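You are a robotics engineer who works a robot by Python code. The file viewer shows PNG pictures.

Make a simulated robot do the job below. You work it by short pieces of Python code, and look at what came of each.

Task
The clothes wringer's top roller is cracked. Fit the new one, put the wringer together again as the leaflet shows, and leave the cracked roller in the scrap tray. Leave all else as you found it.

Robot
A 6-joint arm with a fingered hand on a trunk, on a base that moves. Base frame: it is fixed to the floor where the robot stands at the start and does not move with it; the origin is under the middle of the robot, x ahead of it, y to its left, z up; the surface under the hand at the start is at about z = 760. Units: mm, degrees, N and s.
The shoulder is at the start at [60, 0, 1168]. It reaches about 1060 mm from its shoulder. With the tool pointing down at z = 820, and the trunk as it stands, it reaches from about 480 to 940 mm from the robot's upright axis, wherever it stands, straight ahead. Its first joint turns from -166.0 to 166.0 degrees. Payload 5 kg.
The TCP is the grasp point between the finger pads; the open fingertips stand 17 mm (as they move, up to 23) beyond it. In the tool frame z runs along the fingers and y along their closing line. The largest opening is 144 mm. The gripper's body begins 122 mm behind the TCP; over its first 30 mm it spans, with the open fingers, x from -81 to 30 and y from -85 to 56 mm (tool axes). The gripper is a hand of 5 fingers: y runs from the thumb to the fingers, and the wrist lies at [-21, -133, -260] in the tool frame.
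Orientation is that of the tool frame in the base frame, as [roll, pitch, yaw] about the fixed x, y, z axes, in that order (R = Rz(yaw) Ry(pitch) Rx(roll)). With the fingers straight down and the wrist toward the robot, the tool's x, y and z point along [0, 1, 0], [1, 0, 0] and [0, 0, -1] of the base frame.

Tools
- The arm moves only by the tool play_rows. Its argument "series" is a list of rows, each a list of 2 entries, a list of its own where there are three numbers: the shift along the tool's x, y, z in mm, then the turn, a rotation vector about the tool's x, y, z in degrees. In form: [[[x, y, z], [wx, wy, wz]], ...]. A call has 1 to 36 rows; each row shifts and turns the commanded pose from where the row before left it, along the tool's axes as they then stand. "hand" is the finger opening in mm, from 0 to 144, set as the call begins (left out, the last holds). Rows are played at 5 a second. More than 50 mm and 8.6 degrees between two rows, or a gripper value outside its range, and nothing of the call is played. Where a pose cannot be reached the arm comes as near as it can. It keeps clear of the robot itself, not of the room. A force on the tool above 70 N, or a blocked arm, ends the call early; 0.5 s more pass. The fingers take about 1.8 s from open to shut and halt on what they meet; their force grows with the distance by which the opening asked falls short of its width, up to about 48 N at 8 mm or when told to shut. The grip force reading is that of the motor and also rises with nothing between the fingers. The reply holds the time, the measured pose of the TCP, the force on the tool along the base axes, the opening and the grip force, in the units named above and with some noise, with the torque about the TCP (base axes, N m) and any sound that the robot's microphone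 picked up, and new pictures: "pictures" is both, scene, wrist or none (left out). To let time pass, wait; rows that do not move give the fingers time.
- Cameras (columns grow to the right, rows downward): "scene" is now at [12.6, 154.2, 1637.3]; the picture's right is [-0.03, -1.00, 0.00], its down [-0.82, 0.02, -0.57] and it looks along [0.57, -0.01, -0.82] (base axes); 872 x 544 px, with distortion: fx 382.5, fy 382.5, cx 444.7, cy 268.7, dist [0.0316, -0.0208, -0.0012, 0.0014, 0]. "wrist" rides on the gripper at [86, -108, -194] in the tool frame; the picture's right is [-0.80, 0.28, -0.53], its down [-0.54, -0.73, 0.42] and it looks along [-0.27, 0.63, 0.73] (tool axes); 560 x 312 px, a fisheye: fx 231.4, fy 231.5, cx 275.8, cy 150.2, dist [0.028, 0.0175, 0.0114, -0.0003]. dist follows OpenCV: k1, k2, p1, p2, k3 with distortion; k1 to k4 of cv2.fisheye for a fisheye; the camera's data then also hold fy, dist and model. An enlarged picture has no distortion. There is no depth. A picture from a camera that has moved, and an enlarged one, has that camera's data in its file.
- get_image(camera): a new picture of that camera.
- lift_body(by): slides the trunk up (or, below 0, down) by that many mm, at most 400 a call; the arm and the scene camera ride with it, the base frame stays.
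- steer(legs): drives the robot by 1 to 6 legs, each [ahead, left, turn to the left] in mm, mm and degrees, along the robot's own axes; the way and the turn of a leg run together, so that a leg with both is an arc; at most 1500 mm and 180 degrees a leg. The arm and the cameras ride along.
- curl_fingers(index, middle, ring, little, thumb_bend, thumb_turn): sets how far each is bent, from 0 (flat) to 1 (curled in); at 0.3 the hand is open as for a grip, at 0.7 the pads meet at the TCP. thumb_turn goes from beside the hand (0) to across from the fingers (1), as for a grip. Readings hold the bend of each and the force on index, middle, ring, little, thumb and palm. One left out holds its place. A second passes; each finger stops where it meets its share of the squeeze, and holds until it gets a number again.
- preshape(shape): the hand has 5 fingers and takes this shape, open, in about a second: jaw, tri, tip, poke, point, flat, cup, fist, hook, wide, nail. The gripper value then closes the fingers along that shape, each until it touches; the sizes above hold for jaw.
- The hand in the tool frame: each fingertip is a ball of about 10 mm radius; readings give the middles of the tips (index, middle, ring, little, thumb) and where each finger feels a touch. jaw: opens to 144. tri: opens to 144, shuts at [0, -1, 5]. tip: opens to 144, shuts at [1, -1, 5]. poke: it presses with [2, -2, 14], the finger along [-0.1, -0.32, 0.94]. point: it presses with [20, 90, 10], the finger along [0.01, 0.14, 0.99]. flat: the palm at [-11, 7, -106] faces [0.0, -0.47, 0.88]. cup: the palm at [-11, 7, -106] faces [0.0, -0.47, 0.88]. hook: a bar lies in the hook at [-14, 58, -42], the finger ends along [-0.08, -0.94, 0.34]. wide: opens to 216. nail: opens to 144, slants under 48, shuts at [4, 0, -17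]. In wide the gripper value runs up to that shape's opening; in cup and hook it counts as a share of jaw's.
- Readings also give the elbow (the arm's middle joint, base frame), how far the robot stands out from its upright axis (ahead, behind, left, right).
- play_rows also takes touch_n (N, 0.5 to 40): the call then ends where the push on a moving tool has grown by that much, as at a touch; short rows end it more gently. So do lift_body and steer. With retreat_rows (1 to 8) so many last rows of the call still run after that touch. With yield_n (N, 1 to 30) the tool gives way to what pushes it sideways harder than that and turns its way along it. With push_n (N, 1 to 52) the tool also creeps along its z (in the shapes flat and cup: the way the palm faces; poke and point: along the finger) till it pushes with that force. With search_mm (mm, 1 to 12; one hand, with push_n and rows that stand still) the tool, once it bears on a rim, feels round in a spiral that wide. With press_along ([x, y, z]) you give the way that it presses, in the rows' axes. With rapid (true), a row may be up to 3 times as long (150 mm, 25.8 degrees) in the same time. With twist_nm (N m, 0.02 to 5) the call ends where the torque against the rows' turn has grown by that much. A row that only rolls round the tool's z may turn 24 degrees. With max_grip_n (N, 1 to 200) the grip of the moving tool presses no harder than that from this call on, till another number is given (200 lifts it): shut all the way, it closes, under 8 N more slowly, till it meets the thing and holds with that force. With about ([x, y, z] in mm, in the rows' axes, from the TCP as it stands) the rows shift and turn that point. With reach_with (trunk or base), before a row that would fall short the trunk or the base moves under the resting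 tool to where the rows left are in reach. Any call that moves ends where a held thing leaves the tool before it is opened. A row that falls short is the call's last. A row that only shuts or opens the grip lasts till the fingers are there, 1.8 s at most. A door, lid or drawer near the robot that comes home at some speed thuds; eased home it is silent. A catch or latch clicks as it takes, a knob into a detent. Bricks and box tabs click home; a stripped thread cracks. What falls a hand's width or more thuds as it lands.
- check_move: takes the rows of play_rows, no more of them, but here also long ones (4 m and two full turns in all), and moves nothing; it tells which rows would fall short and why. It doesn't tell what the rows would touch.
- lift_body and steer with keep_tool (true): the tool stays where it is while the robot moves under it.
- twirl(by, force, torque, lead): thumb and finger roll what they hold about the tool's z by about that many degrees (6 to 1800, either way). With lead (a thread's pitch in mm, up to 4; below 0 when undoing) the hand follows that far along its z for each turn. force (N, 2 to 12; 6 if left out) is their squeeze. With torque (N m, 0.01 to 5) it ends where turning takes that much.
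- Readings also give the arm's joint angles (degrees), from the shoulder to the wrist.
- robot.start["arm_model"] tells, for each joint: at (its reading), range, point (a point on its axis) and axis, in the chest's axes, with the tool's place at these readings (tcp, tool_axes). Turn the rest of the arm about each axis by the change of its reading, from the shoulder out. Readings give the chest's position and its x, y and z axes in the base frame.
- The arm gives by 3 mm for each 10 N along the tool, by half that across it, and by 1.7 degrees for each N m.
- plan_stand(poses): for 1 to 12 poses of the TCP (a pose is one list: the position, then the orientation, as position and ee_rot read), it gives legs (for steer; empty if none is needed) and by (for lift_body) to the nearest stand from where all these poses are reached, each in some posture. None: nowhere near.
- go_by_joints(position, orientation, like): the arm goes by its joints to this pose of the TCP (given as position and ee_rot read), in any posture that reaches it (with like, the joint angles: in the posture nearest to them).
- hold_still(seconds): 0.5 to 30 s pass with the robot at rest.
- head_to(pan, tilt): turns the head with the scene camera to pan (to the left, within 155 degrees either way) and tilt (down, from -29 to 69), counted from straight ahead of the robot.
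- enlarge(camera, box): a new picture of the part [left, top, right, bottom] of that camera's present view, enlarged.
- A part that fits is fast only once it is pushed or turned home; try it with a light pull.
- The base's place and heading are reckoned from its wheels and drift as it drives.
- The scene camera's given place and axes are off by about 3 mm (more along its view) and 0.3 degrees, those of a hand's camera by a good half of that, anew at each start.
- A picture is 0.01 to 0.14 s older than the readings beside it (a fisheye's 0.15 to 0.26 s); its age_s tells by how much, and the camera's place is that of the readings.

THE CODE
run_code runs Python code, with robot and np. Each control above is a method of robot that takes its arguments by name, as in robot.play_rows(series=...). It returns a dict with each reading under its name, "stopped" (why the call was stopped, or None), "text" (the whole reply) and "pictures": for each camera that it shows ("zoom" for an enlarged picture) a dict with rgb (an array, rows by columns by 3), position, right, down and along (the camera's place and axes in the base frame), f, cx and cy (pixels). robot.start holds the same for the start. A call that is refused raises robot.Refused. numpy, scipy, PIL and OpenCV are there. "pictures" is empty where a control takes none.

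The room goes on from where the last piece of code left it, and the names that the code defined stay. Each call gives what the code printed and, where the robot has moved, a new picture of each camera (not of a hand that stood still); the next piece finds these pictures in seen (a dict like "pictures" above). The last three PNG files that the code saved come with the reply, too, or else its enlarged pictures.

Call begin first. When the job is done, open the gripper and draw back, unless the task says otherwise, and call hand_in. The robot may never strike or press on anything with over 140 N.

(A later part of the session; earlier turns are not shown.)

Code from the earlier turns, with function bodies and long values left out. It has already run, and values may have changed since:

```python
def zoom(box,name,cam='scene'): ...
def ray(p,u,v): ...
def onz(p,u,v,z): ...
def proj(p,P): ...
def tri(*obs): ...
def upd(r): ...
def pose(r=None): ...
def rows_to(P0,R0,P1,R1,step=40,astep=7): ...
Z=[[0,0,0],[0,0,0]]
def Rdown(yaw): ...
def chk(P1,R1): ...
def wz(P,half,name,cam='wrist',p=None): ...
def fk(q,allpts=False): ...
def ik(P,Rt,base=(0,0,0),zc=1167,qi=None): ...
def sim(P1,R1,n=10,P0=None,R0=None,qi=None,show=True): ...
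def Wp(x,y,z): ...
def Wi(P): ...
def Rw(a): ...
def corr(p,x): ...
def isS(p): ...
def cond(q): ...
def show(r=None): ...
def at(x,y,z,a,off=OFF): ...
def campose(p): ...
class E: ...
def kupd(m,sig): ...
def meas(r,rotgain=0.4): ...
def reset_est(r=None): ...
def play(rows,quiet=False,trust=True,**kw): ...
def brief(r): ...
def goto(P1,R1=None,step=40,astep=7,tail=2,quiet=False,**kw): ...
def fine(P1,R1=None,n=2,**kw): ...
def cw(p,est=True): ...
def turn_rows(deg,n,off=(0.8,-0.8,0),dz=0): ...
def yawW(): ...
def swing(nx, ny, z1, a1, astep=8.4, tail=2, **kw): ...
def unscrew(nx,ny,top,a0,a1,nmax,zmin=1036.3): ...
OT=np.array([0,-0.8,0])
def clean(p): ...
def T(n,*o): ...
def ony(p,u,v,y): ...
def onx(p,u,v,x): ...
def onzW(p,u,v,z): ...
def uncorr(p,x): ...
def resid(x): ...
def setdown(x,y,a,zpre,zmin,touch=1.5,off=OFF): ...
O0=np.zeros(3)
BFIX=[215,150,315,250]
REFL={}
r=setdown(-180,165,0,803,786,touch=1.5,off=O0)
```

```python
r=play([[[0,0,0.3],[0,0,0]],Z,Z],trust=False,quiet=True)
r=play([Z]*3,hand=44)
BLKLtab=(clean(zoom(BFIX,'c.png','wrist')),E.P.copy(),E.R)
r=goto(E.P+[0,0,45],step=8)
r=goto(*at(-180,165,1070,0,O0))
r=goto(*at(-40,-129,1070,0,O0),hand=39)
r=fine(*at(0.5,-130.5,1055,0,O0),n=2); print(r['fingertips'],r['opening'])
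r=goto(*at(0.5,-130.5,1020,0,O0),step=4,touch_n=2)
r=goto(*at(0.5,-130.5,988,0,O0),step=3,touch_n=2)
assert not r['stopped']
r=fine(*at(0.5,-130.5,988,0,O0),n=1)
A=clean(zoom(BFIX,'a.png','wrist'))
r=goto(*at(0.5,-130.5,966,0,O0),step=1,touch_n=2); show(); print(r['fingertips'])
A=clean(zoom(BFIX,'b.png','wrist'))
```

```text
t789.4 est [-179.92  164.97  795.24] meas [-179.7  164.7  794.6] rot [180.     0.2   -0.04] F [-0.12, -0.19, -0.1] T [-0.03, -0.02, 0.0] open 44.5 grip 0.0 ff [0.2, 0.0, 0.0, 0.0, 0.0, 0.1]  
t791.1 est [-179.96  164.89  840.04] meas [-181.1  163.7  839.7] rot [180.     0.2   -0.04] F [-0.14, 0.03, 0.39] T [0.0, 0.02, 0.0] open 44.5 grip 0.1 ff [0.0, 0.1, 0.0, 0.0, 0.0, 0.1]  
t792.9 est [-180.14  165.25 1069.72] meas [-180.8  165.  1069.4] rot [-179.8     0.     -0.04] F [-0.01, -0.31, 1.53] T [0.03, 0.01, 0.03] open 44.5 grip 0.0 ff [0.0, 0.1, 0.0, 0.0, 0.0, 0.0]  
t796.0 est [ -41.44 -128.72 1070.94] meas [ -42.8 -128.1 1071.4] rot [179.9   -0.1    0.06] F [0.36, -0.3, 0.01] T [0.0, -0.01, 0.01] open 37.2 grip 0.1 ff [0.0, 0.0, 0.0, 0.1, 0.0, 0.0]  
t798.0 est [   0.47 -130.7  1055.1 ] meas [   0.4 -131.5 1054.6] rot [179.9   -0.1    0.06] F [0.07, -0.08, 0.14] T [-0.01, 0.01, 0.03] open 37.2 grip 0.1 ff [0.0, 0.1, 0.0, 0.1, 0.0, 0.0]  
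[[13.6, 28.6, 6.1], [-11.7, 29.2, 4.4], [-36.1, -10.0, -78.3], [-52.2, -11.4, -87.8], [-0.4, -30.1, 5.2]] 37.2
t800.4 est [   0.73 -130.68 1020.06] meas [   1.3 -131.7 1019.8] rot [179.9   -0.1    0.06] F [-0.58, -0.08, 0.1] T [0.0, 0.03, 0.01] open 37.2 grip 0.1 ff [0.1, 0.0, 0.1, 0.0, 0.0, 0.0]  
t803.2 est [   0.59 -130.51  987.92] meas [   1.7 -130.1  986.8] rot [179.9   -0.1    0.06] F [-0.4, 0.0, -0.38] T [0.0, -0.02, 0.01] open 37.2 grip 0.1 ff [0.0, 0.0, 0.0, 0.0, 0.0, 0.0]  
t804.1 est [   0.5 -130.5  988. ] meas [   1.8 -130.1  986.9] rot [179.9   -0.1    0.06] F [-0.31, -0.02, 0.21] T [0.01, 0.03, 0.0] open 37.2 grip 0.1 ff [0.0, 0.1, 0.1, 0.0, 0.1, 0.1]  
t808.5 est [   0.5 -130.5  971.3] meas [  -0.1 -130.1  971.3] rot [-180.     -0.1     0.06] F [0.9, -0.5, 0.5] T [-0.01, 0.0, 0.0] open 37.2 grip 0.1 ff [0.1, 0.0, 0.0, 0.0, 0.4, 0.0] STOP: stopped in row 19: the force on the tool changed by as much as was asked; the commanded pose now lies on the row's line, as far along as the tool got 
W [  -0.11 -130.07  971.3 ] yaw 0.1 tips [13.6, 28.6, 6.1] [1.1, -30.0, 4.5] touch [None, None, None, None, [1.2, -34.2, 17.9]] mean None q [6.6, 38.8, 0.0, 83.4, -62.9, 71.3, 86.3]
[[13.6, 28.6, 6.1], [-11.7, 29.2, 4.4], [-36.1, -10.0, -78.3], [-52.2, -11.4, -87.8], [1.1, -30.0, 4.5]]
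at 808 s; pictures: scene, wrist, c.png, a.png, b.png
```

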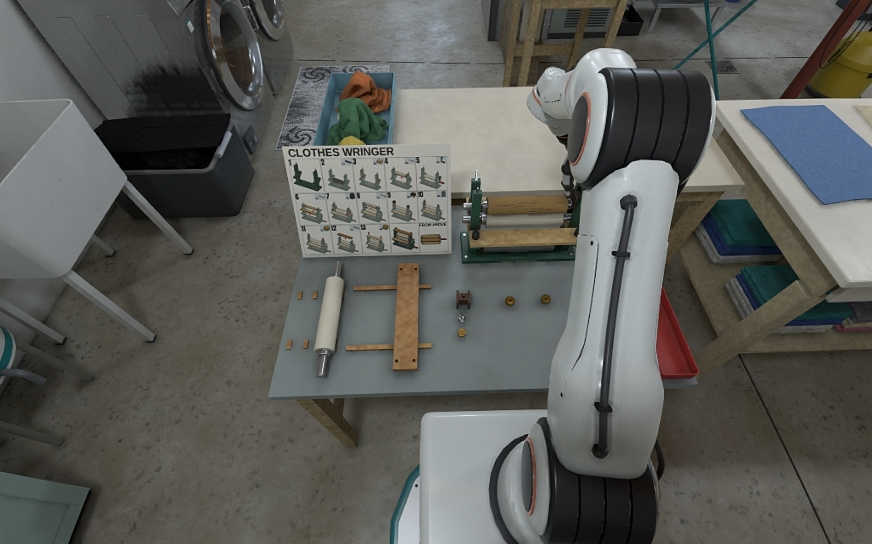

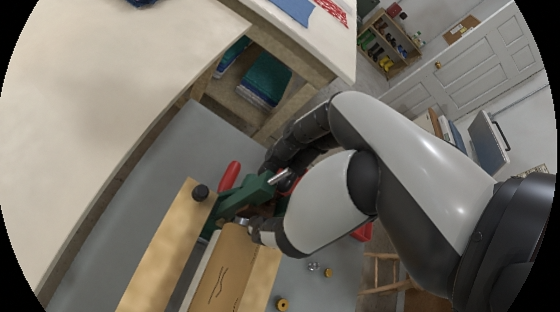

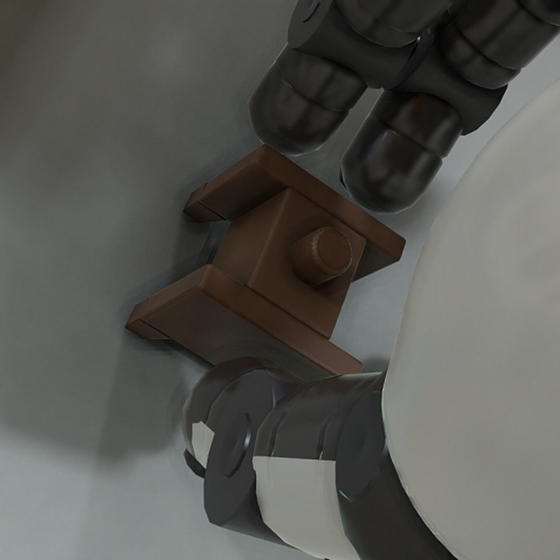

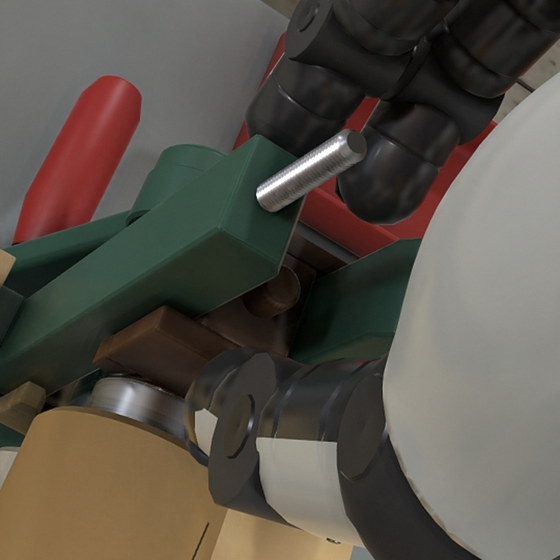

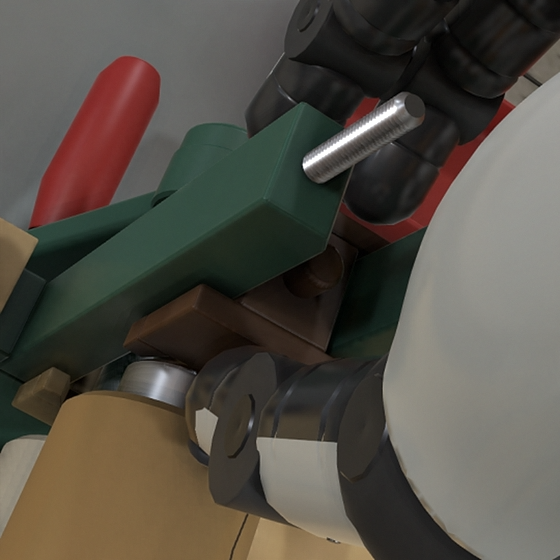

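```python
r=play([[[0,0.8,-0.5],[0,0,0]],Z,Z],trust=False)
r=play([Z]*3,hand=33,max_grip_n=3,trust=False); show(); print(r['fingertips'])
r=play([[[0,0,0.6],[0,0,0]]]*10,touch_n=3); show()
r=play([Z]*3,trust=False); show(); print(r['fingertips'])
A=clean(zoom(BFIX,'b.png','wrist'))
```

```text
t809.3 est [   0.5 -131.3  971.8] meas [   1.6 -132.4  971.8] rot [179.9   -0.1    0.06] F [-0.38, -0.22, -0.05] T [-0.01, 0.0, 0.01] open 38.5 grip 0.1 ff [0.0, 0.1, 0.1, 0.1, 0.1, 0.0]  
t810.7 est [   0.5 -131.3  971.8] meas [   1.6 -132.5  971.9] rot [-180.     -0.1     0.06] F [-0.14, 0.45, 0.28] T [0.03, 0.02, 0.0] open 33.1 grip 0.0 ff [0.2, 0.2, 0.1, 0.0, 0.5, 0.0]  
W [   1.62 -132.51  971.9 ] yaw 0.1 tips [13.2, 26.2, 6.3] [0.2, -28.3, 4.7] touch [None, None, None, None, [0.5, -17.7, 5.6]] mean [-0.14, 0.45, 0.28] q [6.6, 38.8, 0.0, 83.4, -62.9, 71.2, 86.3]
[[13.2, 26.2, 6.3], [-12.0, 26.2, 4.9], [-35.3, -9.3, -79.7], [-51.7, -11.3, -88.9], [0.2, -28.3, 4.7]]
t812.4 est [   0.5 -131.3  971.5] meas [   1.8 -132.3  971.5] rot [-180.     -0.1     0.06] F [-0.6, 0.6, 0.3] T [0.0, 0.01, 0.0] open 32.6 grip 0.1 ff [0.4, 0.4, 0.0, 0.0, 2.4, 0.1] STOP: stopped in row 6: the force on the tool changed by as much as was asked; the commanded pose now lies on the row's line, as far along as the tool got 
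W [   1.81 -132.26  971.5 ] yaw 0.1 tips [13.2, 26.2, 6.3] [0.2, -27.5, 4.5] touch [[13.4, 17.5, 5.9], [-12.3, 16.4, 4.6], None, None, [-0.1, -22.4, 7.5]] mean None q [6.7, 38.9, 0.0, 83.3, -62.8, 71.2, 86.2]
t813.1 est [   0.5 -131.3  971.5] meas [   1.8 -132.3  971.7] rot [-180.     -0.1     0.06] F [-0.29, 0.75, 1.06] T [0.05, -0.01, 0.01] open 31.8 grip 0.1 ff [0.1, 0.4, 0.0, 0.0, 2.7, 0.0]  
W [   1.81 -132.26  971.7 ] yaw 0.1 tips [12.1, 26.9, 6.2] [0.3, -27.8, 4.6] touch [None, [-12.0, 17.8, 4.9], None, None, [-0.4, -22.4, 9.1]] mean [-0.29, 0.75, 1.06] q [6.7, 38.9, 0.0, 83.3, -62.8, 71.2, 86.2]
[[12.1, 26.9, 6.2], [-12.0, 26.2, 4.9], [-34.5, -10.4, -78.9], [-52.8, -12.0, -88.4], [0.3, -27.8, 4.6]]
at 813 s; pictures: scene, wrist, b.png
```

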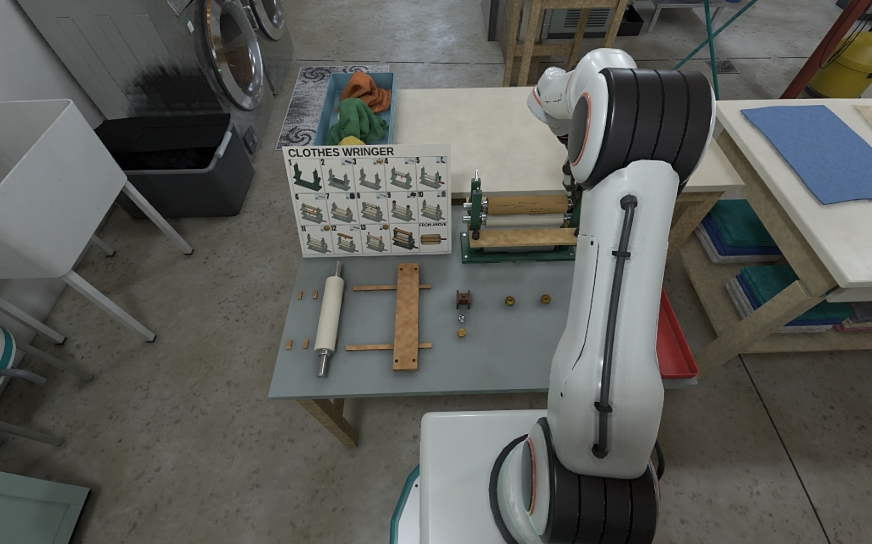

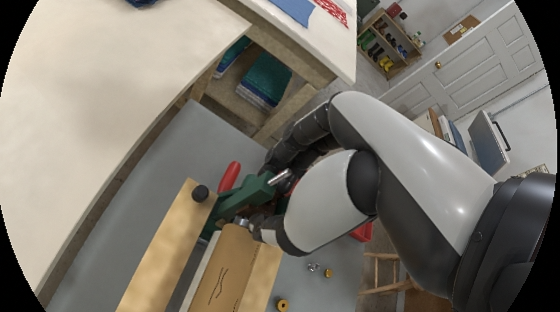

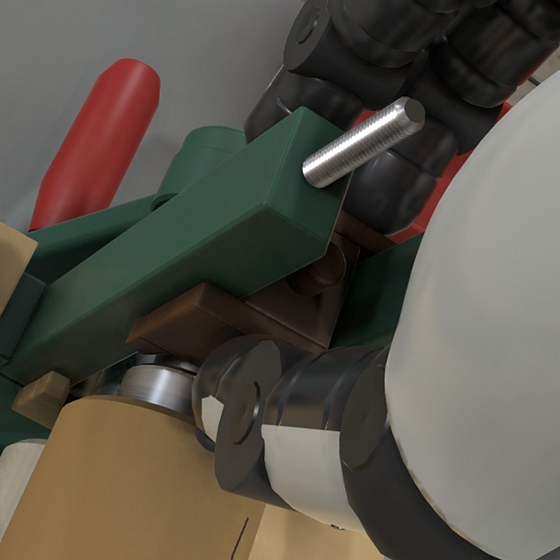

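```python
r=play([Z]*2,hand=42)
r=goto(*at(0.5,-130.5,1065,0,O0),step=8)
r=goto(*at(0,0,1070,90,O0),hand=75)
q=sim(*at(0,0,934,90,O0),n=4)
r=fine(*at(0,0,1000,90,OT),n=2)
A=clean(zoom([100,110,260,270],'a.png','wrist'))
B=cw(zoom([450,130,620,250],'b.png'))
```

```text
t814.2 est [   0.73 -131.35  971.44] meas [   1.8 -132.7  971.4] rot [-180.     -0.1     0.06] F [0.02, 0.03, 1.02] T [0.02, 0.03, 0.0] open 42.2 grip 0.2 ff [0.1, 0.0, 0.1, 0.0, 0.8, 0.1]  
t817.3 est [   0.63 -130.68 1064.72] meas [   0.1 -131.5 1064. ] rot [179.9   -0.1    0.06] F [0.32, -0.07, -0.04] T [0.02, 0.01, 0.0] open 42.2 grip 0.0 ff [0.0, 0.1, 0.1, 0.1, 0.0, 0.0]  
t820.5 est [   0.31    0.31 1069.66] meas [   0.9   -0.7 1069.8] rot [179.8    0.3   89.86] F [0.08, 0.65, -0.08] T [0.01, -0.02, 0.02] open 72.1 grip 0.1 ff [0.0, 0.0, 0.0, 0.0, 0.0, 0.0]  
[[ 11.  19. 105.  12.  24. -32.   0.]
 [ 11.  22. 106.  18.  20. -36.   0.]
 [ 11.  25. 107.  26.  15. -42.   0.]
 [ 11.  28. 108.  38.  12. -52.   0.]]
t822.5 est [   0.8    0.  1000. ] meas [  0.9   0.2 999.6] rot [-179.8    -0.4    89.86] F [-0.17, 0.11, 0.13] T [0.02, 0.01, -0.03] open 72.1 grip 0.0 ff [0.0, 0.0, 0.1, 0.1, 0.1, 0.0]
at 823 s; pictures: scene, wrist, a.png, b.png
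```

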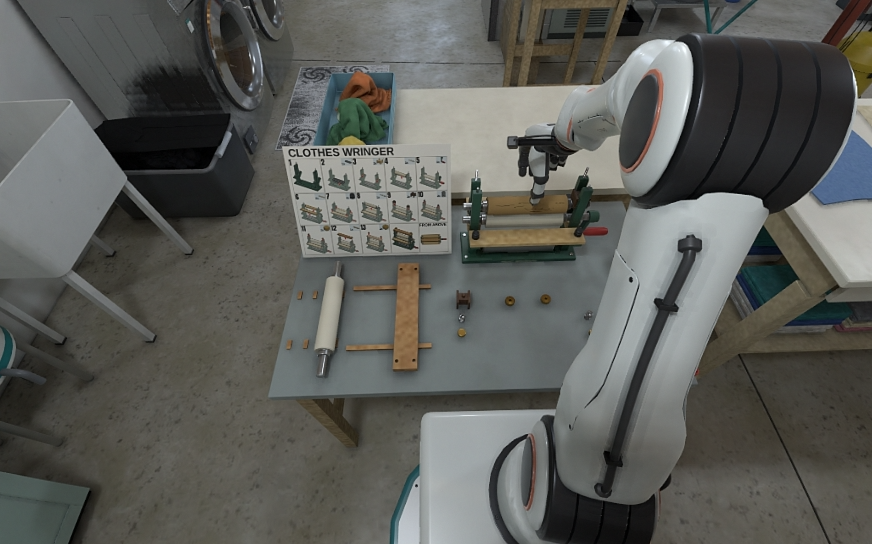

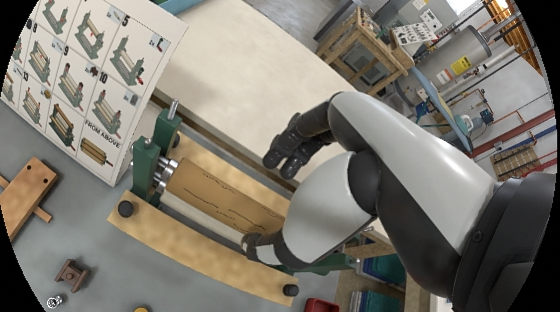

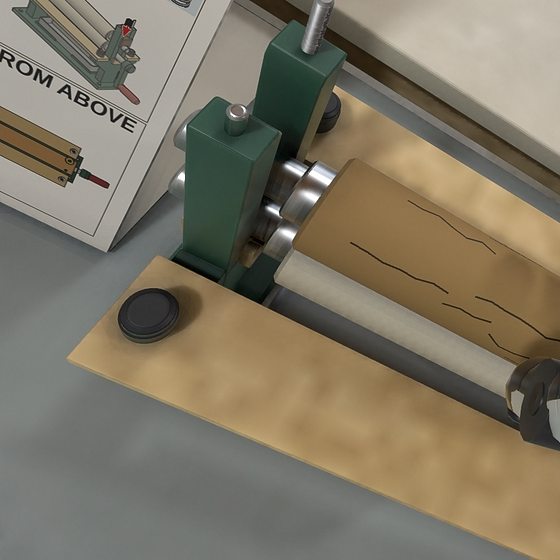

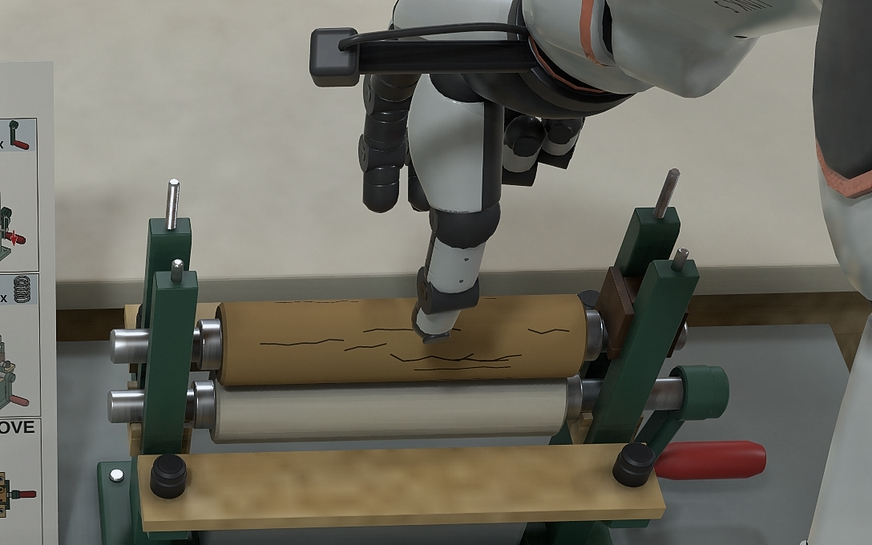

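```python
ROL_S0=B
r=goto(*at(0,0,935,90,OT),step=4,touch_n=3)
assert not r['stopped']
r=fine(*at(0,0,935,90,OT),n=2)
ROLA0=(clean(zoom([110,130,230,250],'c.png','wrist')),E.P.copy(),E.R)
r=play([Z]*5,hand=0,max_grip_n=25,trust=False); show(); print(r['fingertips'])
r=play([Z]*3,trust=False)
A=clean(zoom([110,130,230,250],'a.png','wrist'))
B=cw(zoom([450,130,620,250],'b.png'))
```

```text
t826.5 est [  0.88  -0.19 935.16] meas [  1.2  -2.2 935.8] rot [179.9    0.2   89.86] F [0.01, -0.09, -0.14] T [0.0, 0.0, 0.01] open 72.1 grip 0.2 ff [0.0, 0.0, 0.0, 0.1, 0.0, 0.1]  
t828.3 est [  0.8   0.  935. ] meas [  0.8  -0.9 934.9] rot [179.9    0.1   89.86] F [-0.24, -0.15, -0.27] T [-0.02, 0.01, 0.01] open 72.1 grip 0.0 ff [0.0, 0.1, 0.0, 0.0, 0.1, 0.0]  
t830.7 est [  0.8   0.  935. ] meas [  0.8  -1.1 934.6] rot [179.9    0.2   89.66] F [0.34, 0.12, 0.02] T [0.0, 0.0, -0.04] open 39.5 grip 25.0 ff [13.7, 10.3, 0.0, 0.1, 23.6, 0.1]  
W [  0.82  -1.12 934.6 ] yaw 89.7 tips [13.0, 28.1, 6.0] [0.3, -31.4, 4.3] touch [[13.2, 21.0, 4.7], [-12.0, 21.9, 5.6], None, None, [-0.8, -24.7, 3.8]] mean [0.34, 0.12, 0.02] q [10.6, 27.7, 0.0, 108.2, 37.6, 11.3, -51.5]
[[13.0, 28.1, 6.0], [-12.6, 28.8, 5.3], [-34.6, -8.3, -90.0], [-52.6, -8.4, -97.6], [0.3, -31.4, 4.3]]
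t831.4 est [  0.8   0.  935. ] meas [  0.9  -1.  934.6] rot [179.9    0.2   89.66] F [0.29, -0.13, -0.43] T [0.01, 0.0, -0.07] open 39.5 grip 24.7 ff [13.7, 10.3, 0.0, 0.0, 23.5, 0.0]
at 831 s; pictures: scene, wrist, c.png, a.png, b.png
```

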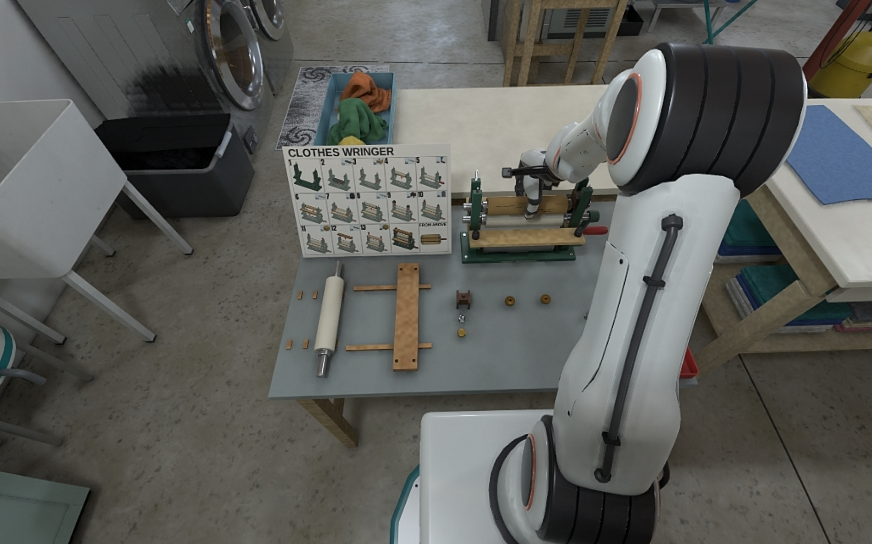

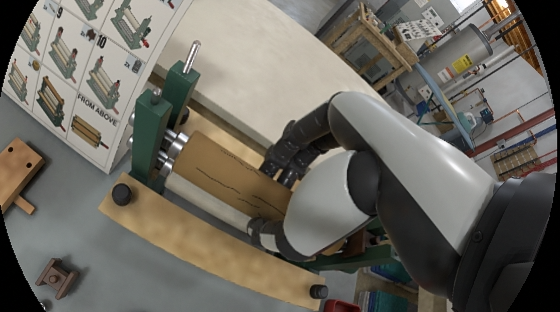

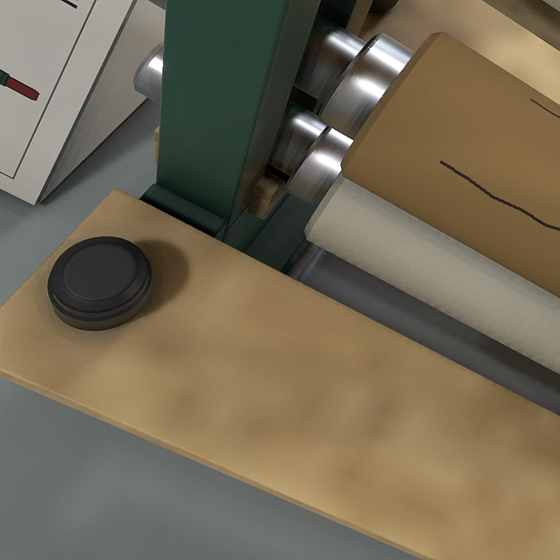

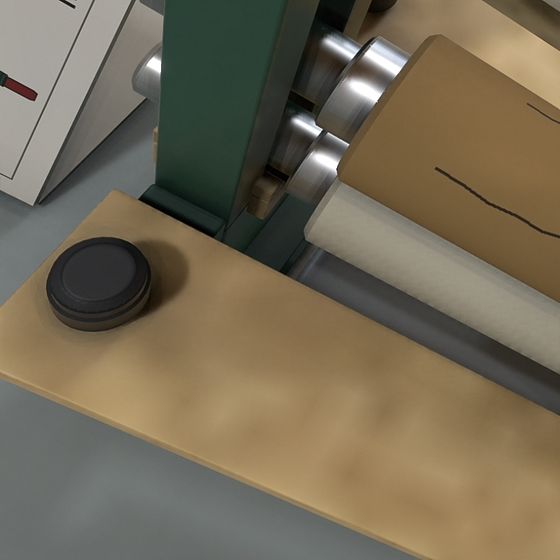

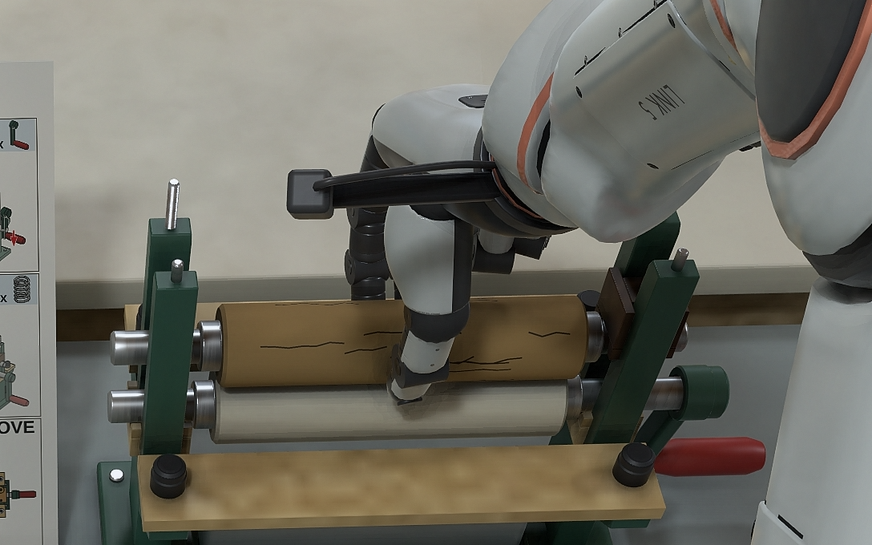

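```python
ROL0=(A,E.P.copy(),E.R)
r=play([[[0,0,-1],[0,0,0]]]*4+[Z]*4,trust=False); show()
r=play([[[1,0,0],[0,0,0]]]*8+[Z]*3,touch_n=4,trust=False)
r=play([[[0,0,1],[0,0,0]]]*4+[Z]*4,trust=False); show()
A=clean(zoom([110,130,230,250],'a.png','wrist'))
B=cw(zoom([450,130,620,250],'b.png'))
```

```text
t833.1 est [  0.8   0.  939. ] meas [  0.5   0.7 937.6] rot [179.9    0.2   89.76] F [0.15, 0.0, -8.42] T [-0.01, 0.01, 0.03] open 38.7 grip 25.1 ff [12.7, 9.9, 0.0, 0.0, 22.4, 0.0]  
W [  0.45   0.68 937.6 ] yaw 89.8 tips [13.0, 28.1, 6.0] [0.3, -31.4, 4.3] touch [[12.6, 21.2, 4.9], [-12.1, 22.0, 5.3], None, None, [-0.9, -24.2, 4.5]] mean [0.15, 0.0, -8.42] q [10.6, 27.4, 0.0, 108.2, 36.7, 11.5, -50.8]
t835.5 est [  0.81   8.   938.99] meas [  0.3   7.2 936.4] rot [179.8    0.2   89.66] F [1.16, -1.94, -8.46] T [-0.02, 0.0, -0.04] open 38.6 grip 25.2 ff [13.5, 9.8, 0.0, 0.1, 22.2, 0.0]  
t837.2 est [  0.81   8.   934.99] meas [  1.    7.  933.7] rot [180.     0.3   89.86] F [1.41, -1.22, -2.21] T [-0.03, 0.0, -0.03] open 38.6 grip 25.4 ff [14.0, 10.6, 0.0, 0.0, 23.0, 0.0]  
W [  1.01   7.01 933.7 ] yaw 89.9 tips [13.0, 28.1, 6.0] [0.3, -31.4, 4.3] touch [[12.8, 21.5, 5.4], [-12.5, 20.4, 4.8], None, None, [-0.4, -23.4, 3.7]] mean [1.41, -1.22, -2.21] q [9.8, 27.5, 0.0, 108.5, 36.1, 10.8, -49.2]
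at 837 s; pictures: scene, wrist, a.png, b.png
```

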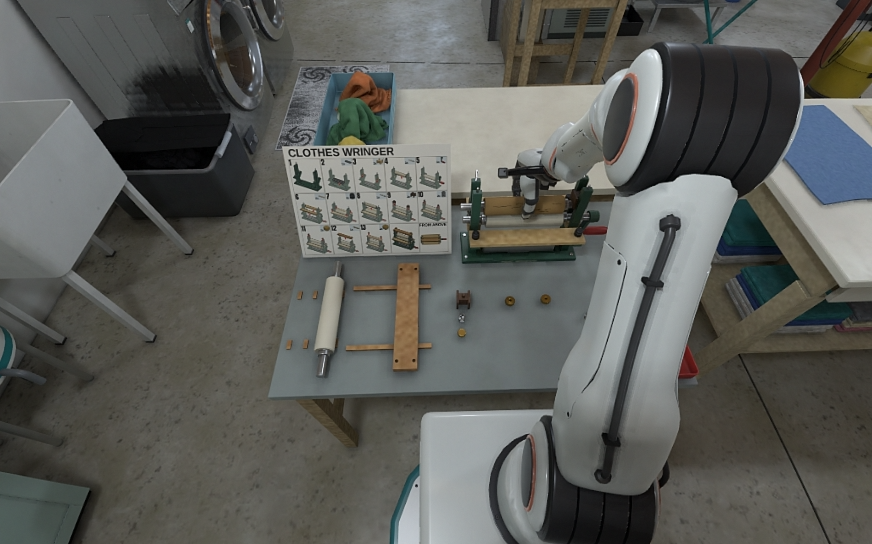

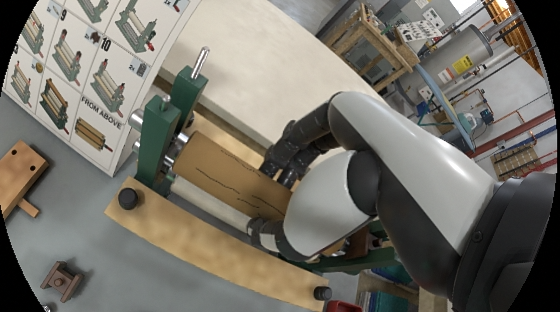

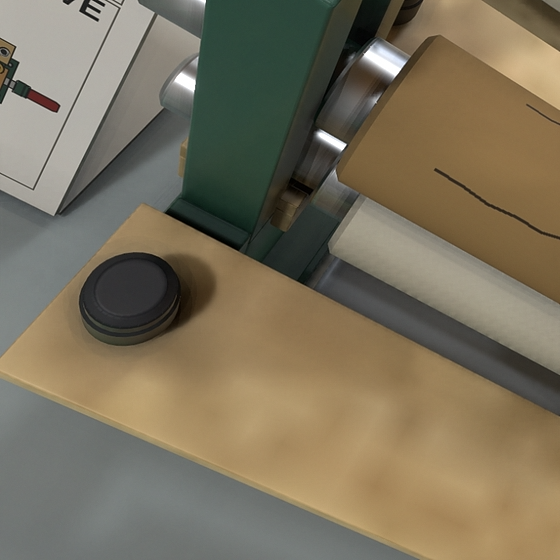

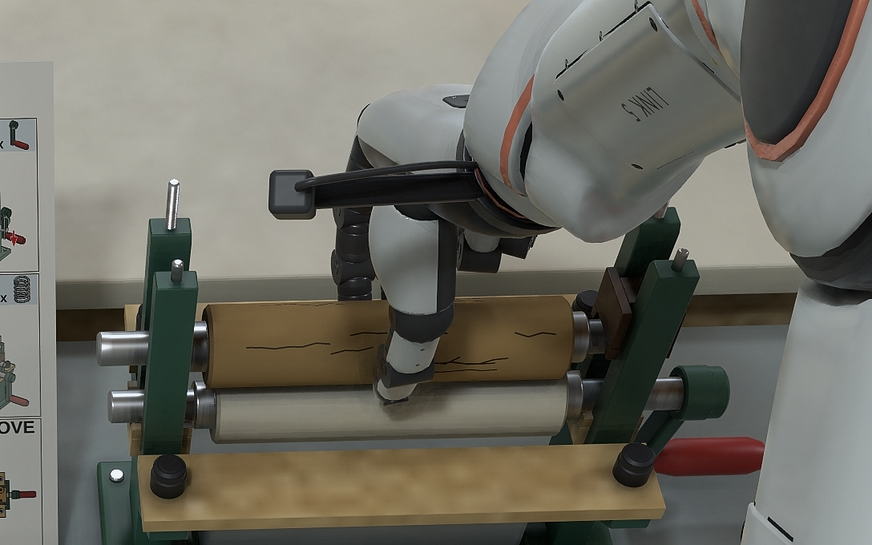

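```python
r=play([[[0,0,0.7],[0,0,0]]]+[Z]*3,trust=False)
r=play([Z]*3,hand=72)
r=goto(*at(0,8,1070,90,OT),step=15)
r=goto(*at(0.5,-129.5,1070,0,O0),hand=41)
r=fine(*at(0.5,-129.3,1055,0,O0),n=2); print(r['fingertips'],r['opening'])
r=goto(*at(0.5,-129.3,1020,0,O0),step=4,touch_n=2)
r=goto(*at(0.5,-129.3,988,0,O0),step=3,touch_n=2)
assert not r['stopped']
r=fine(*at(0.5,-129.3,988,0,O0),n=1)
r=goto(*at(0.5,-129.3,966,0,O0),step=1,touch_n=2); show(); print(r['fingertips'])
A=clean(zoom(BFIX,'b.png','wrist'))
```

```text
t838.1 est [  0.81   8.   934.29] meas [  1.1   7.1 933.6] rot [180.     0.3   89.86] F [0.99, -2.33, -0.61] T [-0.05, 0.02, -0.02] open 38.6 grip 24.4 ff [13.7, 10.3, 0.0, 0.0, 23.5, 0.1]  
t840.1 est [  0.59   8.03 934.42] meas [ -0.4   7.7 934. ] rot [-180.      0.1    89.86] F [0.35, -0.5, -0.04] T [0.0, 0.0, -0.01] open 71.1 grip 0.1 ff [0.0, 0.0, 0.0, 0.0, 0.1, 0.0]  
t842.6 est [   0.84    7.98 1070.13] meas [   0.8    7.7 1070.1] rot [-179.8    -0.1    90.06] F [-0.05, -0.03, 0.02] T [-0.03, -0.02, -0.04] open 71.1 grip 0.0 ff [0.0, 0.0, 0.1, 0.0, 0.0, 0.1]  
t845.8 est [   1.07 -129.58 1069.69] meas [   1.2 -130.1 1069.1] rot [-179.7     0.2     0.16] F [0.21, -0.52, 0.74] T [0.0, -0.02, 0.0] open 42.0 grip 0.1 ff [0.0, 0.0, 0.0, 0.1, 0.0, 0.0]  
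t847.5 est [   0.62 -129.19 1055.24] meas [   0.5 -130.4 1055.4] rot [179.6   -0.2    0.36] F [0.27, -0.08, 0.27] T [0.0, 0.03, 0.0] open 42.0 grip 0.1 ff [0.0, 0.1, 0.0, 0.1, 0.0, 0.0]  
[[12.3, 30.1, 6.1], [-12.1, 30.8, 5.3], [-36.2, -10.5, -78.3], [-51.0, -12.1, -87.1], [-0.6, -31.3, 4.6]] 42.0
t849.9 est [   0.31 -129.36 1020.14] meas [   0.2 -130.1 1020.4] rot [179.9   -0.1    0.06] F [0.19, 0.05, -0.13] T [0.0, 0.03, -0.02] open 42.0 grip 0.0 ff [0.0, 0.1, 0.0, 0.1, 0.0, 0.1]  
t852.7 est [   0.55 -129.28  988.12] meas [   0.5 -128.9  988.2] rot [179.9   -0.1    0.06] F [-0.06, 0.18, 0.12] T [-0.02, 0.03, -0.02] open 42.0 grip 0.0 ff [0.0, 0.1, 0.1, 0.0, 0.0, 0.0]  
t853.6 est [   0.5 -129.3  988. ] meas [   0.5 -128.9  988.2] rot [179.9   -0.1    0.06] F [-0.52, -0.18, -0.02] T [0.05, -0.01, 0.0] open 42.0 grip 0.1 ff [0.0, 0.1, 0.1, 0.0, 0.1, 0.1]  
t858.7 est [   0.53 -129.34  966.06] meas [   0.3 -129.2  966.1] rot [180.    -0.1    0.06] F [0.64, -0.89, 1.5] T [0.04, -0.02, 0.0] open 40.2 grip 0.0 ff [0.1, 0.0, 0.0, 0.0, 1.8, 0.0]  
W [   0.26 -129.24  966.1 ] yaw 0.1 tips [12.3, 30.1, 6.1] [-0.6, -31.3, 4.6] touch [None, None, None, None, [4.8, -37.7, 14.3]] mean [0.64, -0.89, 1.5] q [6.5, 39.1, 0.0, 83.6, -63.0, 71.0, 87.0]
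[[12.3, 30.1, 6.1], [-12.1, 30.8, 5.3], [-36.2, -10.5, -78.3], [-51.0, -12.1, -87.1], [-0.6, -31.3, 4.6]]
at 859 s; pictures: scene, wrist, b.png
```

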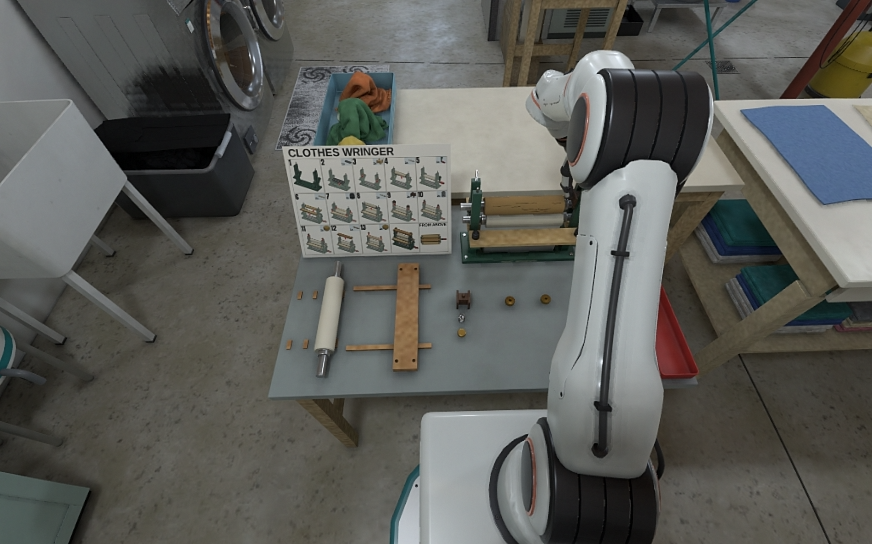

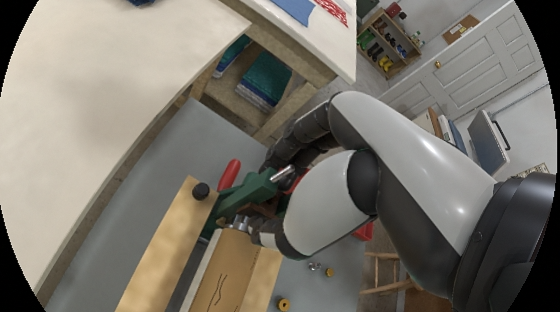

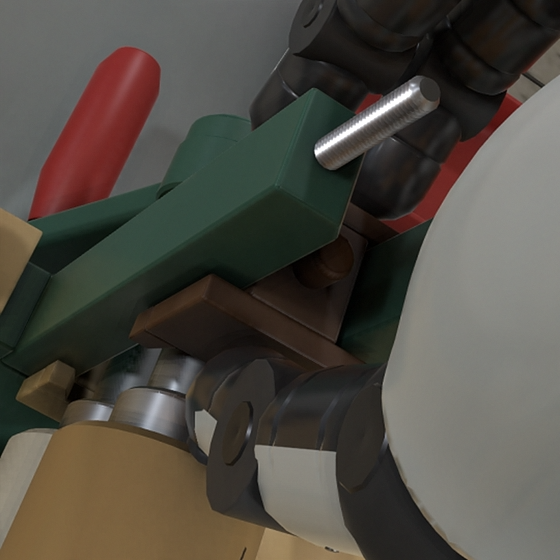

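```python
r=play([Z]*4,hand=0,max_grip_n=10,trust=False); show(); print(r['fingertips'])
BLKR0=(clean(zoom(BFIX,'a.png','wrist')),E.P.copy(),E.R)
for i in range(2):
    r=play([[[0,0,-1.5],[0,0,0]]]*5+[Z]*3,touch_n=4,trust=False); show()
    if r['stopped']: break
A=clean(zoom(BFIX,'b.png','wrist'))
```

```text
t860.2 est [   0.53 -129.34  966.06] meas [   0.2 -128.9  965.6] rot [179.9   -0.1    0.06] F [-0.11, -0.16, 0.67] T [-0.02, 0.02, 0.03] open 29.5 grip 10.1 ff [4.3, 5.2, 0.0, 0.0, 9.4, 0.0]  
W [   0.16 -128.89  965.6 ] yaw 0.1 tips [11.9, 26.1, 5.3] [0.2, -25.4, 4.3] touch [[11.5, 18.3, 6.7], [-13.5, 17.6, 5.8], None, None, [-0.4, -17.6, 4.1]] mean [-0.11, -0.16, 0.67] q [6.4, 39.2, 0.0, 83.7, -63.1, 71.0, 87.0]
[[11.9, 26.1, 5.3], [-12.6, 25.0, 5.8], [-34.7, -8.9, -88.4], [-50.8, -9.2, -97.5], [0.2, -25.4, 4.3]]
t861.9 est [   0.53 -129.34  973.56] meas [   0.4 -130.2  974.5] rot [179.9   -0.1    0.06] F [-0.69, 0.02, -0.46] T [-0.03, -0.04, 0.05] open 29.8 grip 10.0 ff [4.2, 5.3, 0.0, 0.0, 9.1, 0.1]  
W [   0.36 -130.22  974.5 ] yaw 0.1 tips [11.9, 26.1, 5.3] [0.2, -25.4, 4.3] touch [[12.1, 17.9, 6.7], [-12.8, 18.4, 6.4], None, None, [0.5, -16.9, 4.1]] mean [-0.69, 0.02, -0.46] q [6.4, 38.6, 0.0, 83.5, -63.1, 71.7, 86.2]
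t863.7 est [   0.52 -129.34  981.06] meas [   1.4 -130.1  981.7] rot [179.9   -0.1    0.06] F [0.03, -0.19, -0.29] T [-0.06, -0.02, 0.0] open 29.8 grip 9.6 ff [4.1, 5.3, 0.0, 0.0, 9.3, 0.1]  
W [   1.44 -130.14  981.7 ] yaw 0.1 tips [11.9, 26.1, 5.3] [0.2, -25.4, 4.3] touch [[11.8, 18.0, 5.9], [-14.2, 18.0, 6.1], None, None, [-0.6, -17.4, 3.9]] mean [0.03, -0.19, -0.29] q [6.4, 38.0, 0.0, 83.3, -63.0, 72.4, 85.3]
at 864 s; pictures: scene, wrist, a.png, b.png
```

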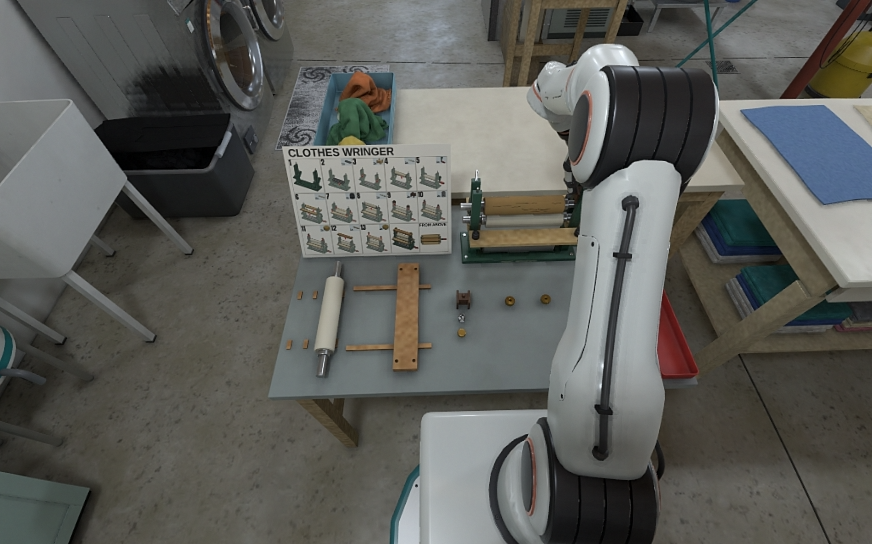

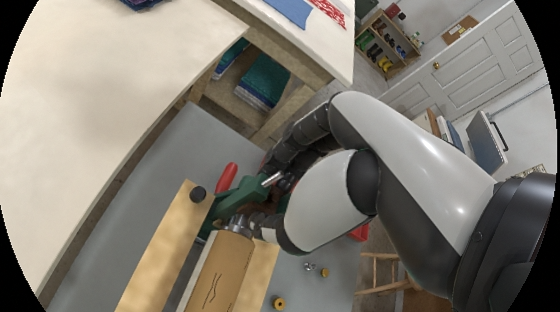

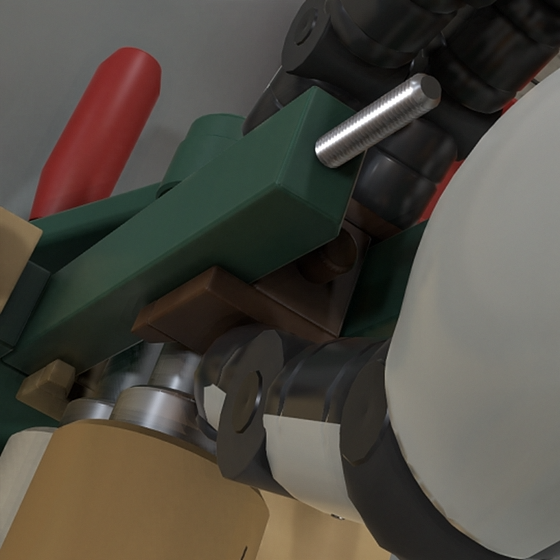

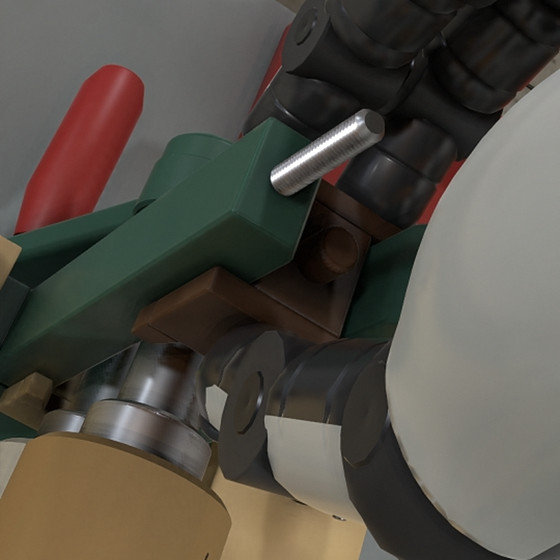

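```python
REFR={}
r=play([[[0,0,-2.5],[0,0,0]]]*12+[Z]*3,touch_n=4); assert not r['stopped']
r=play([[[0,0,-2.5],[0,0,0]]]*7+[Z]*3,touch_n=4); assert not r['stopped']
REFR[1030]=(clean(zoom(BFIX,'a.png','wrist')),E.P.copy(),E.R)
r=play([[[0,0,-2],[0,0,0]]]*5+[Z]*3,touch_n=4); assert not r['stopped']
REFR[1040]=(clean(zoom(BFIX,'b.png','wrist')),E.P.copy(),E.R)
r=play([[[0,0,-3],[0,0,0]]]*15+[Z]*3,touch_n=4); show()
assert r['opening']>25
r=goto(*at(-182,-155,1070,0,O0),step=25)
r=setdown(-182,-155,0,803,786,touch=1.5,off=O0)
A=clean(zoom(BFIX,'c.png','wrist'))
```

```text
t866.9 est [   0.64 -129.42 1011.21] meas [   1.  -131.8 1011.2] rot [179.9   -0.1    0.06] F [-0.39, -0.28, -0.31] T [-0.02, 0.01, 0.02] open 29.8 grip 10.2 ff [4.1, 5.6, 0.0, 0.0, 9.3, 0.0]  
t869.1 est [   0.62 -129.51 1028.84] meas [  -0.5 -130.9 1029. ] rot [179.9   -0.1    0.06] F [-0.15, -0.03, 0.12] T [0.0, -0.01, 0.0] open 29.4 grip 9.8 ff [4.3, 5.6, 0.0, 0.0, 9.1, 0.0]  
t871.1 est [   0.73 -129.44 1038.95] meas [   0.8 -129.3 1039.4] rot [179.9   -0.1    0.06] F [-0.17, -0.07, -0.21] T [0.01, -0.01, 0.01] open 31.0 grip 9.5 ff [4.4, 5.0, 0.0, 0.1, 9.3, 0.0]  
t874.9 est [   0.74 -129.52 1083.99] meas [   1.2 -130.1 1083.8] rot [179.9   -0.1    0.06] F [0.17, -0.15, -0.26] T [-0.03, 0.0, 0.0] open 31.0 grip 9.9 ff [4.5, 4.9, 0.1, 0.0, 9.5, 0.0]  
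W [   1.15 -130.05 1083.8 ] yaw 0.1 tips [11.9, 25.1, 4.9] [-0.3, -28.0, 4.0] touch [[11.5, 17.4, 4.3], [-12.3, 17.5, 5.3], None, None, [0.4, -17.8, 3.4]] mean [0.17, -0.15, -0.26] q [6.4, 31.9, 0.0, 77.9, -63.4, 83.2, 73.2]
t877.3 est [-181.57 -154.9  1069.81] meas [-180.8 -155.1 1069.4] rot [-180.      0.2    -0.04] F [-0.26, 0.05, -0.32] T [0.0, 0.01, -0.01] open 31.0 grip 10.2 ff [4.4, 4.9, 0.0, 0.0, 9.3, 0.1]  
t879.7 est [-181.59 -154.27  817.45] meas [-182.3 -152.6  817.7] rot [-179.9     0.     -0.04] F [0.61, 0.24, -1.16] T [0.02, -0.01, -0.02] open 31.0 grip 10.2 ff [4.3, 4.8, 0.0, 0.0, 9.2, 0.0]  
t880.5 est [-181.95 -154.7   803.25] meas [-182.3 -154.3  802.6] rot [-179.9     0.     -0.04] F [0.19, -0.01, -0.71] T [0.01, -0.04, 0.02] open 31.4 grip 10.1 ff [4.8, 4.3, 0.1, 0.0, 9.2, 0.1]  
t883.8 est [-181.98 -154.86  794.29] meas [-182.4 -155.2  794.3] rot [-179.9     0.1    -0.04] F [-0.3, 0.0, 0.5] T [0.0, -0.03, -0.01] open 30.7 grip 9.9 ff [4.8, 4.3, 0.1, 0.1, 9.1, 0.1] STOP: stopped in row 14: the force on the tool changed by as much as was asked; the commanded pose now lies on the row's line, as far along as the tool got 
t884.9 est [-181.98 -154.86  794.29] meas [-182.4 -155.2  794.3] rot [-179.9     0.     -0.04] F [0.24, 0.08, -0.07] T [-0.02, -0.01, -0.01] open 30.4 grip 10.1 ff [4.8, 4.1, 0.0, 0.1, 8.7, 0.0]  
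W [-182.44 -155.21  794.3 ] yaw -0.0 tips [11.9, 25.1, 4.9] [0.0, -25.5, 4.1] touch [[12.3, 17.1, 4.7], [-12.2, 16.8, 6.4], None, None, [0.1, -18.1, 4.7]] mean [0.24, 0.08, -0.07] q [12.5, 38.7, 0.0, 118.8, -84.1, 44.0, 131.2]
at 885 s; pictures: scene, wrist, a.png, b.png, c.png
```

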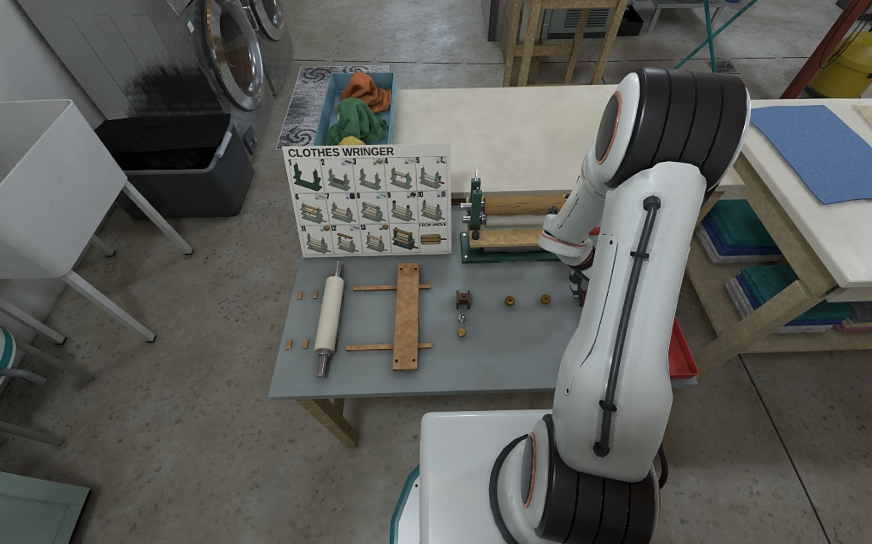

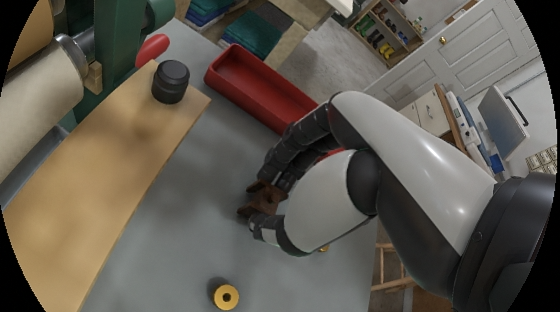

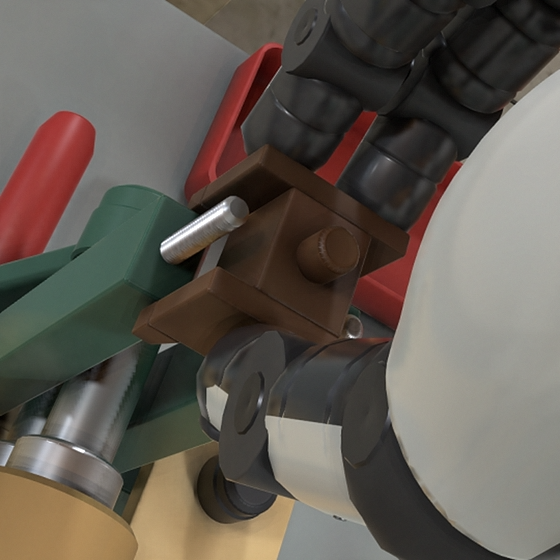

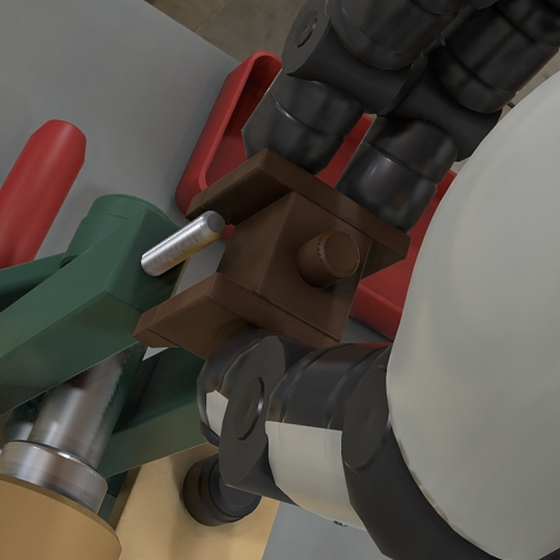

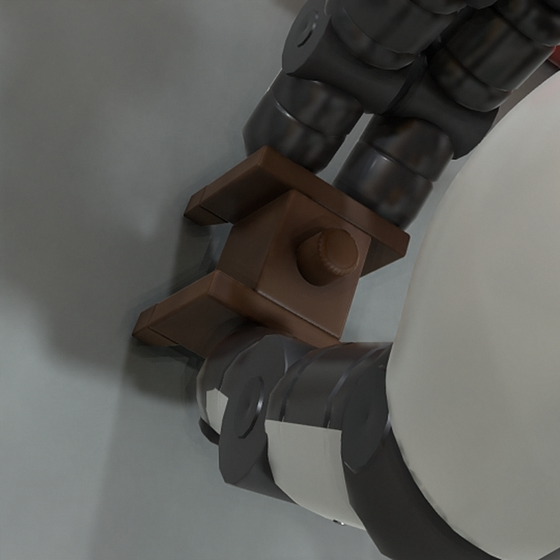

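```python
r=play([Z]*3,hand=44)
BLKRtab=(clean(zoom(BFIX,'c.png','wrist')),E.P.copy(),E.R)
r=goto(E.P+[0,0,45],step=8)
r=goto(*at(-200,-200,960,0,O0))
r=fine(*at(-260,-330,900,0,O0),n=2)
TR1=clean(zoom([100,20,380,300],'a.png','wrist'))
r=fine(*at(-360,-400,920,10,O0),n=2)
TR2=clean(zoom([60,20,340,300],'b.png','wrist'))
```

```text
t886.7 est [-182.18 -154.94  794.15] meas [-182.4 -155.2  794.4] rot [-179.9     0.     -0.04] F [0.13, 0.05, -0.02] T [-0.03, 0.0, 0.0] open 43.4 grip 0.1 ff [0.1, 0.1, 0.0, 0.0, 0.0, 0.1]  
t888.4 est [-182.48 -154.82  839.27] meas [-183.8 -154.7  839.5] rot [-179.9     0.     -0.04] F [0.22, 0.21, 0.38] T [0.02, -0.04, 0.01] open 43.4 grip 0.0 ff [0.0, 0.0, 0.0, 0.0, 0.1, 0.0]  
t889.8 est [-199.96 -199.73  959.92] meas [-200.  -199.   959.7] rot [-179.9     0.     -0.04] F [-0.28, -0.62, 0.85] T [0.0, 0.03, 0.01] open 43.7 grip 0.0 ff [0.0, 0.1, 0.0, 0.1, 0.1, 0.0]  
t892.2 est [-260.14 -330.01  899.9 ] meas [-261.2 -329.5  899.5] rot [-179.9     0.     -0.04] F [0.18, -0.06, -0.01] T [0.01, 0.03, 0.0] open 43.7 grip 0.2 ff [0.0, 0.0, 0.0, 0.0, 0.0, 0.0]  
t895.3 est [-360. -400.  920.] meas [-359.7 -399.7  920.5] rot [179.8    0.1    9.86] F [-0.1, -0.02, 0.18] T [-0.01, -0.04, -0.01] open 43.6 grip 0.0 ff [0.0, 0.0, 0.0, 0.1, 0.0, 0.0]
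at 895 s; pictures: scene, wrist, c.png, a.png, b.png
```

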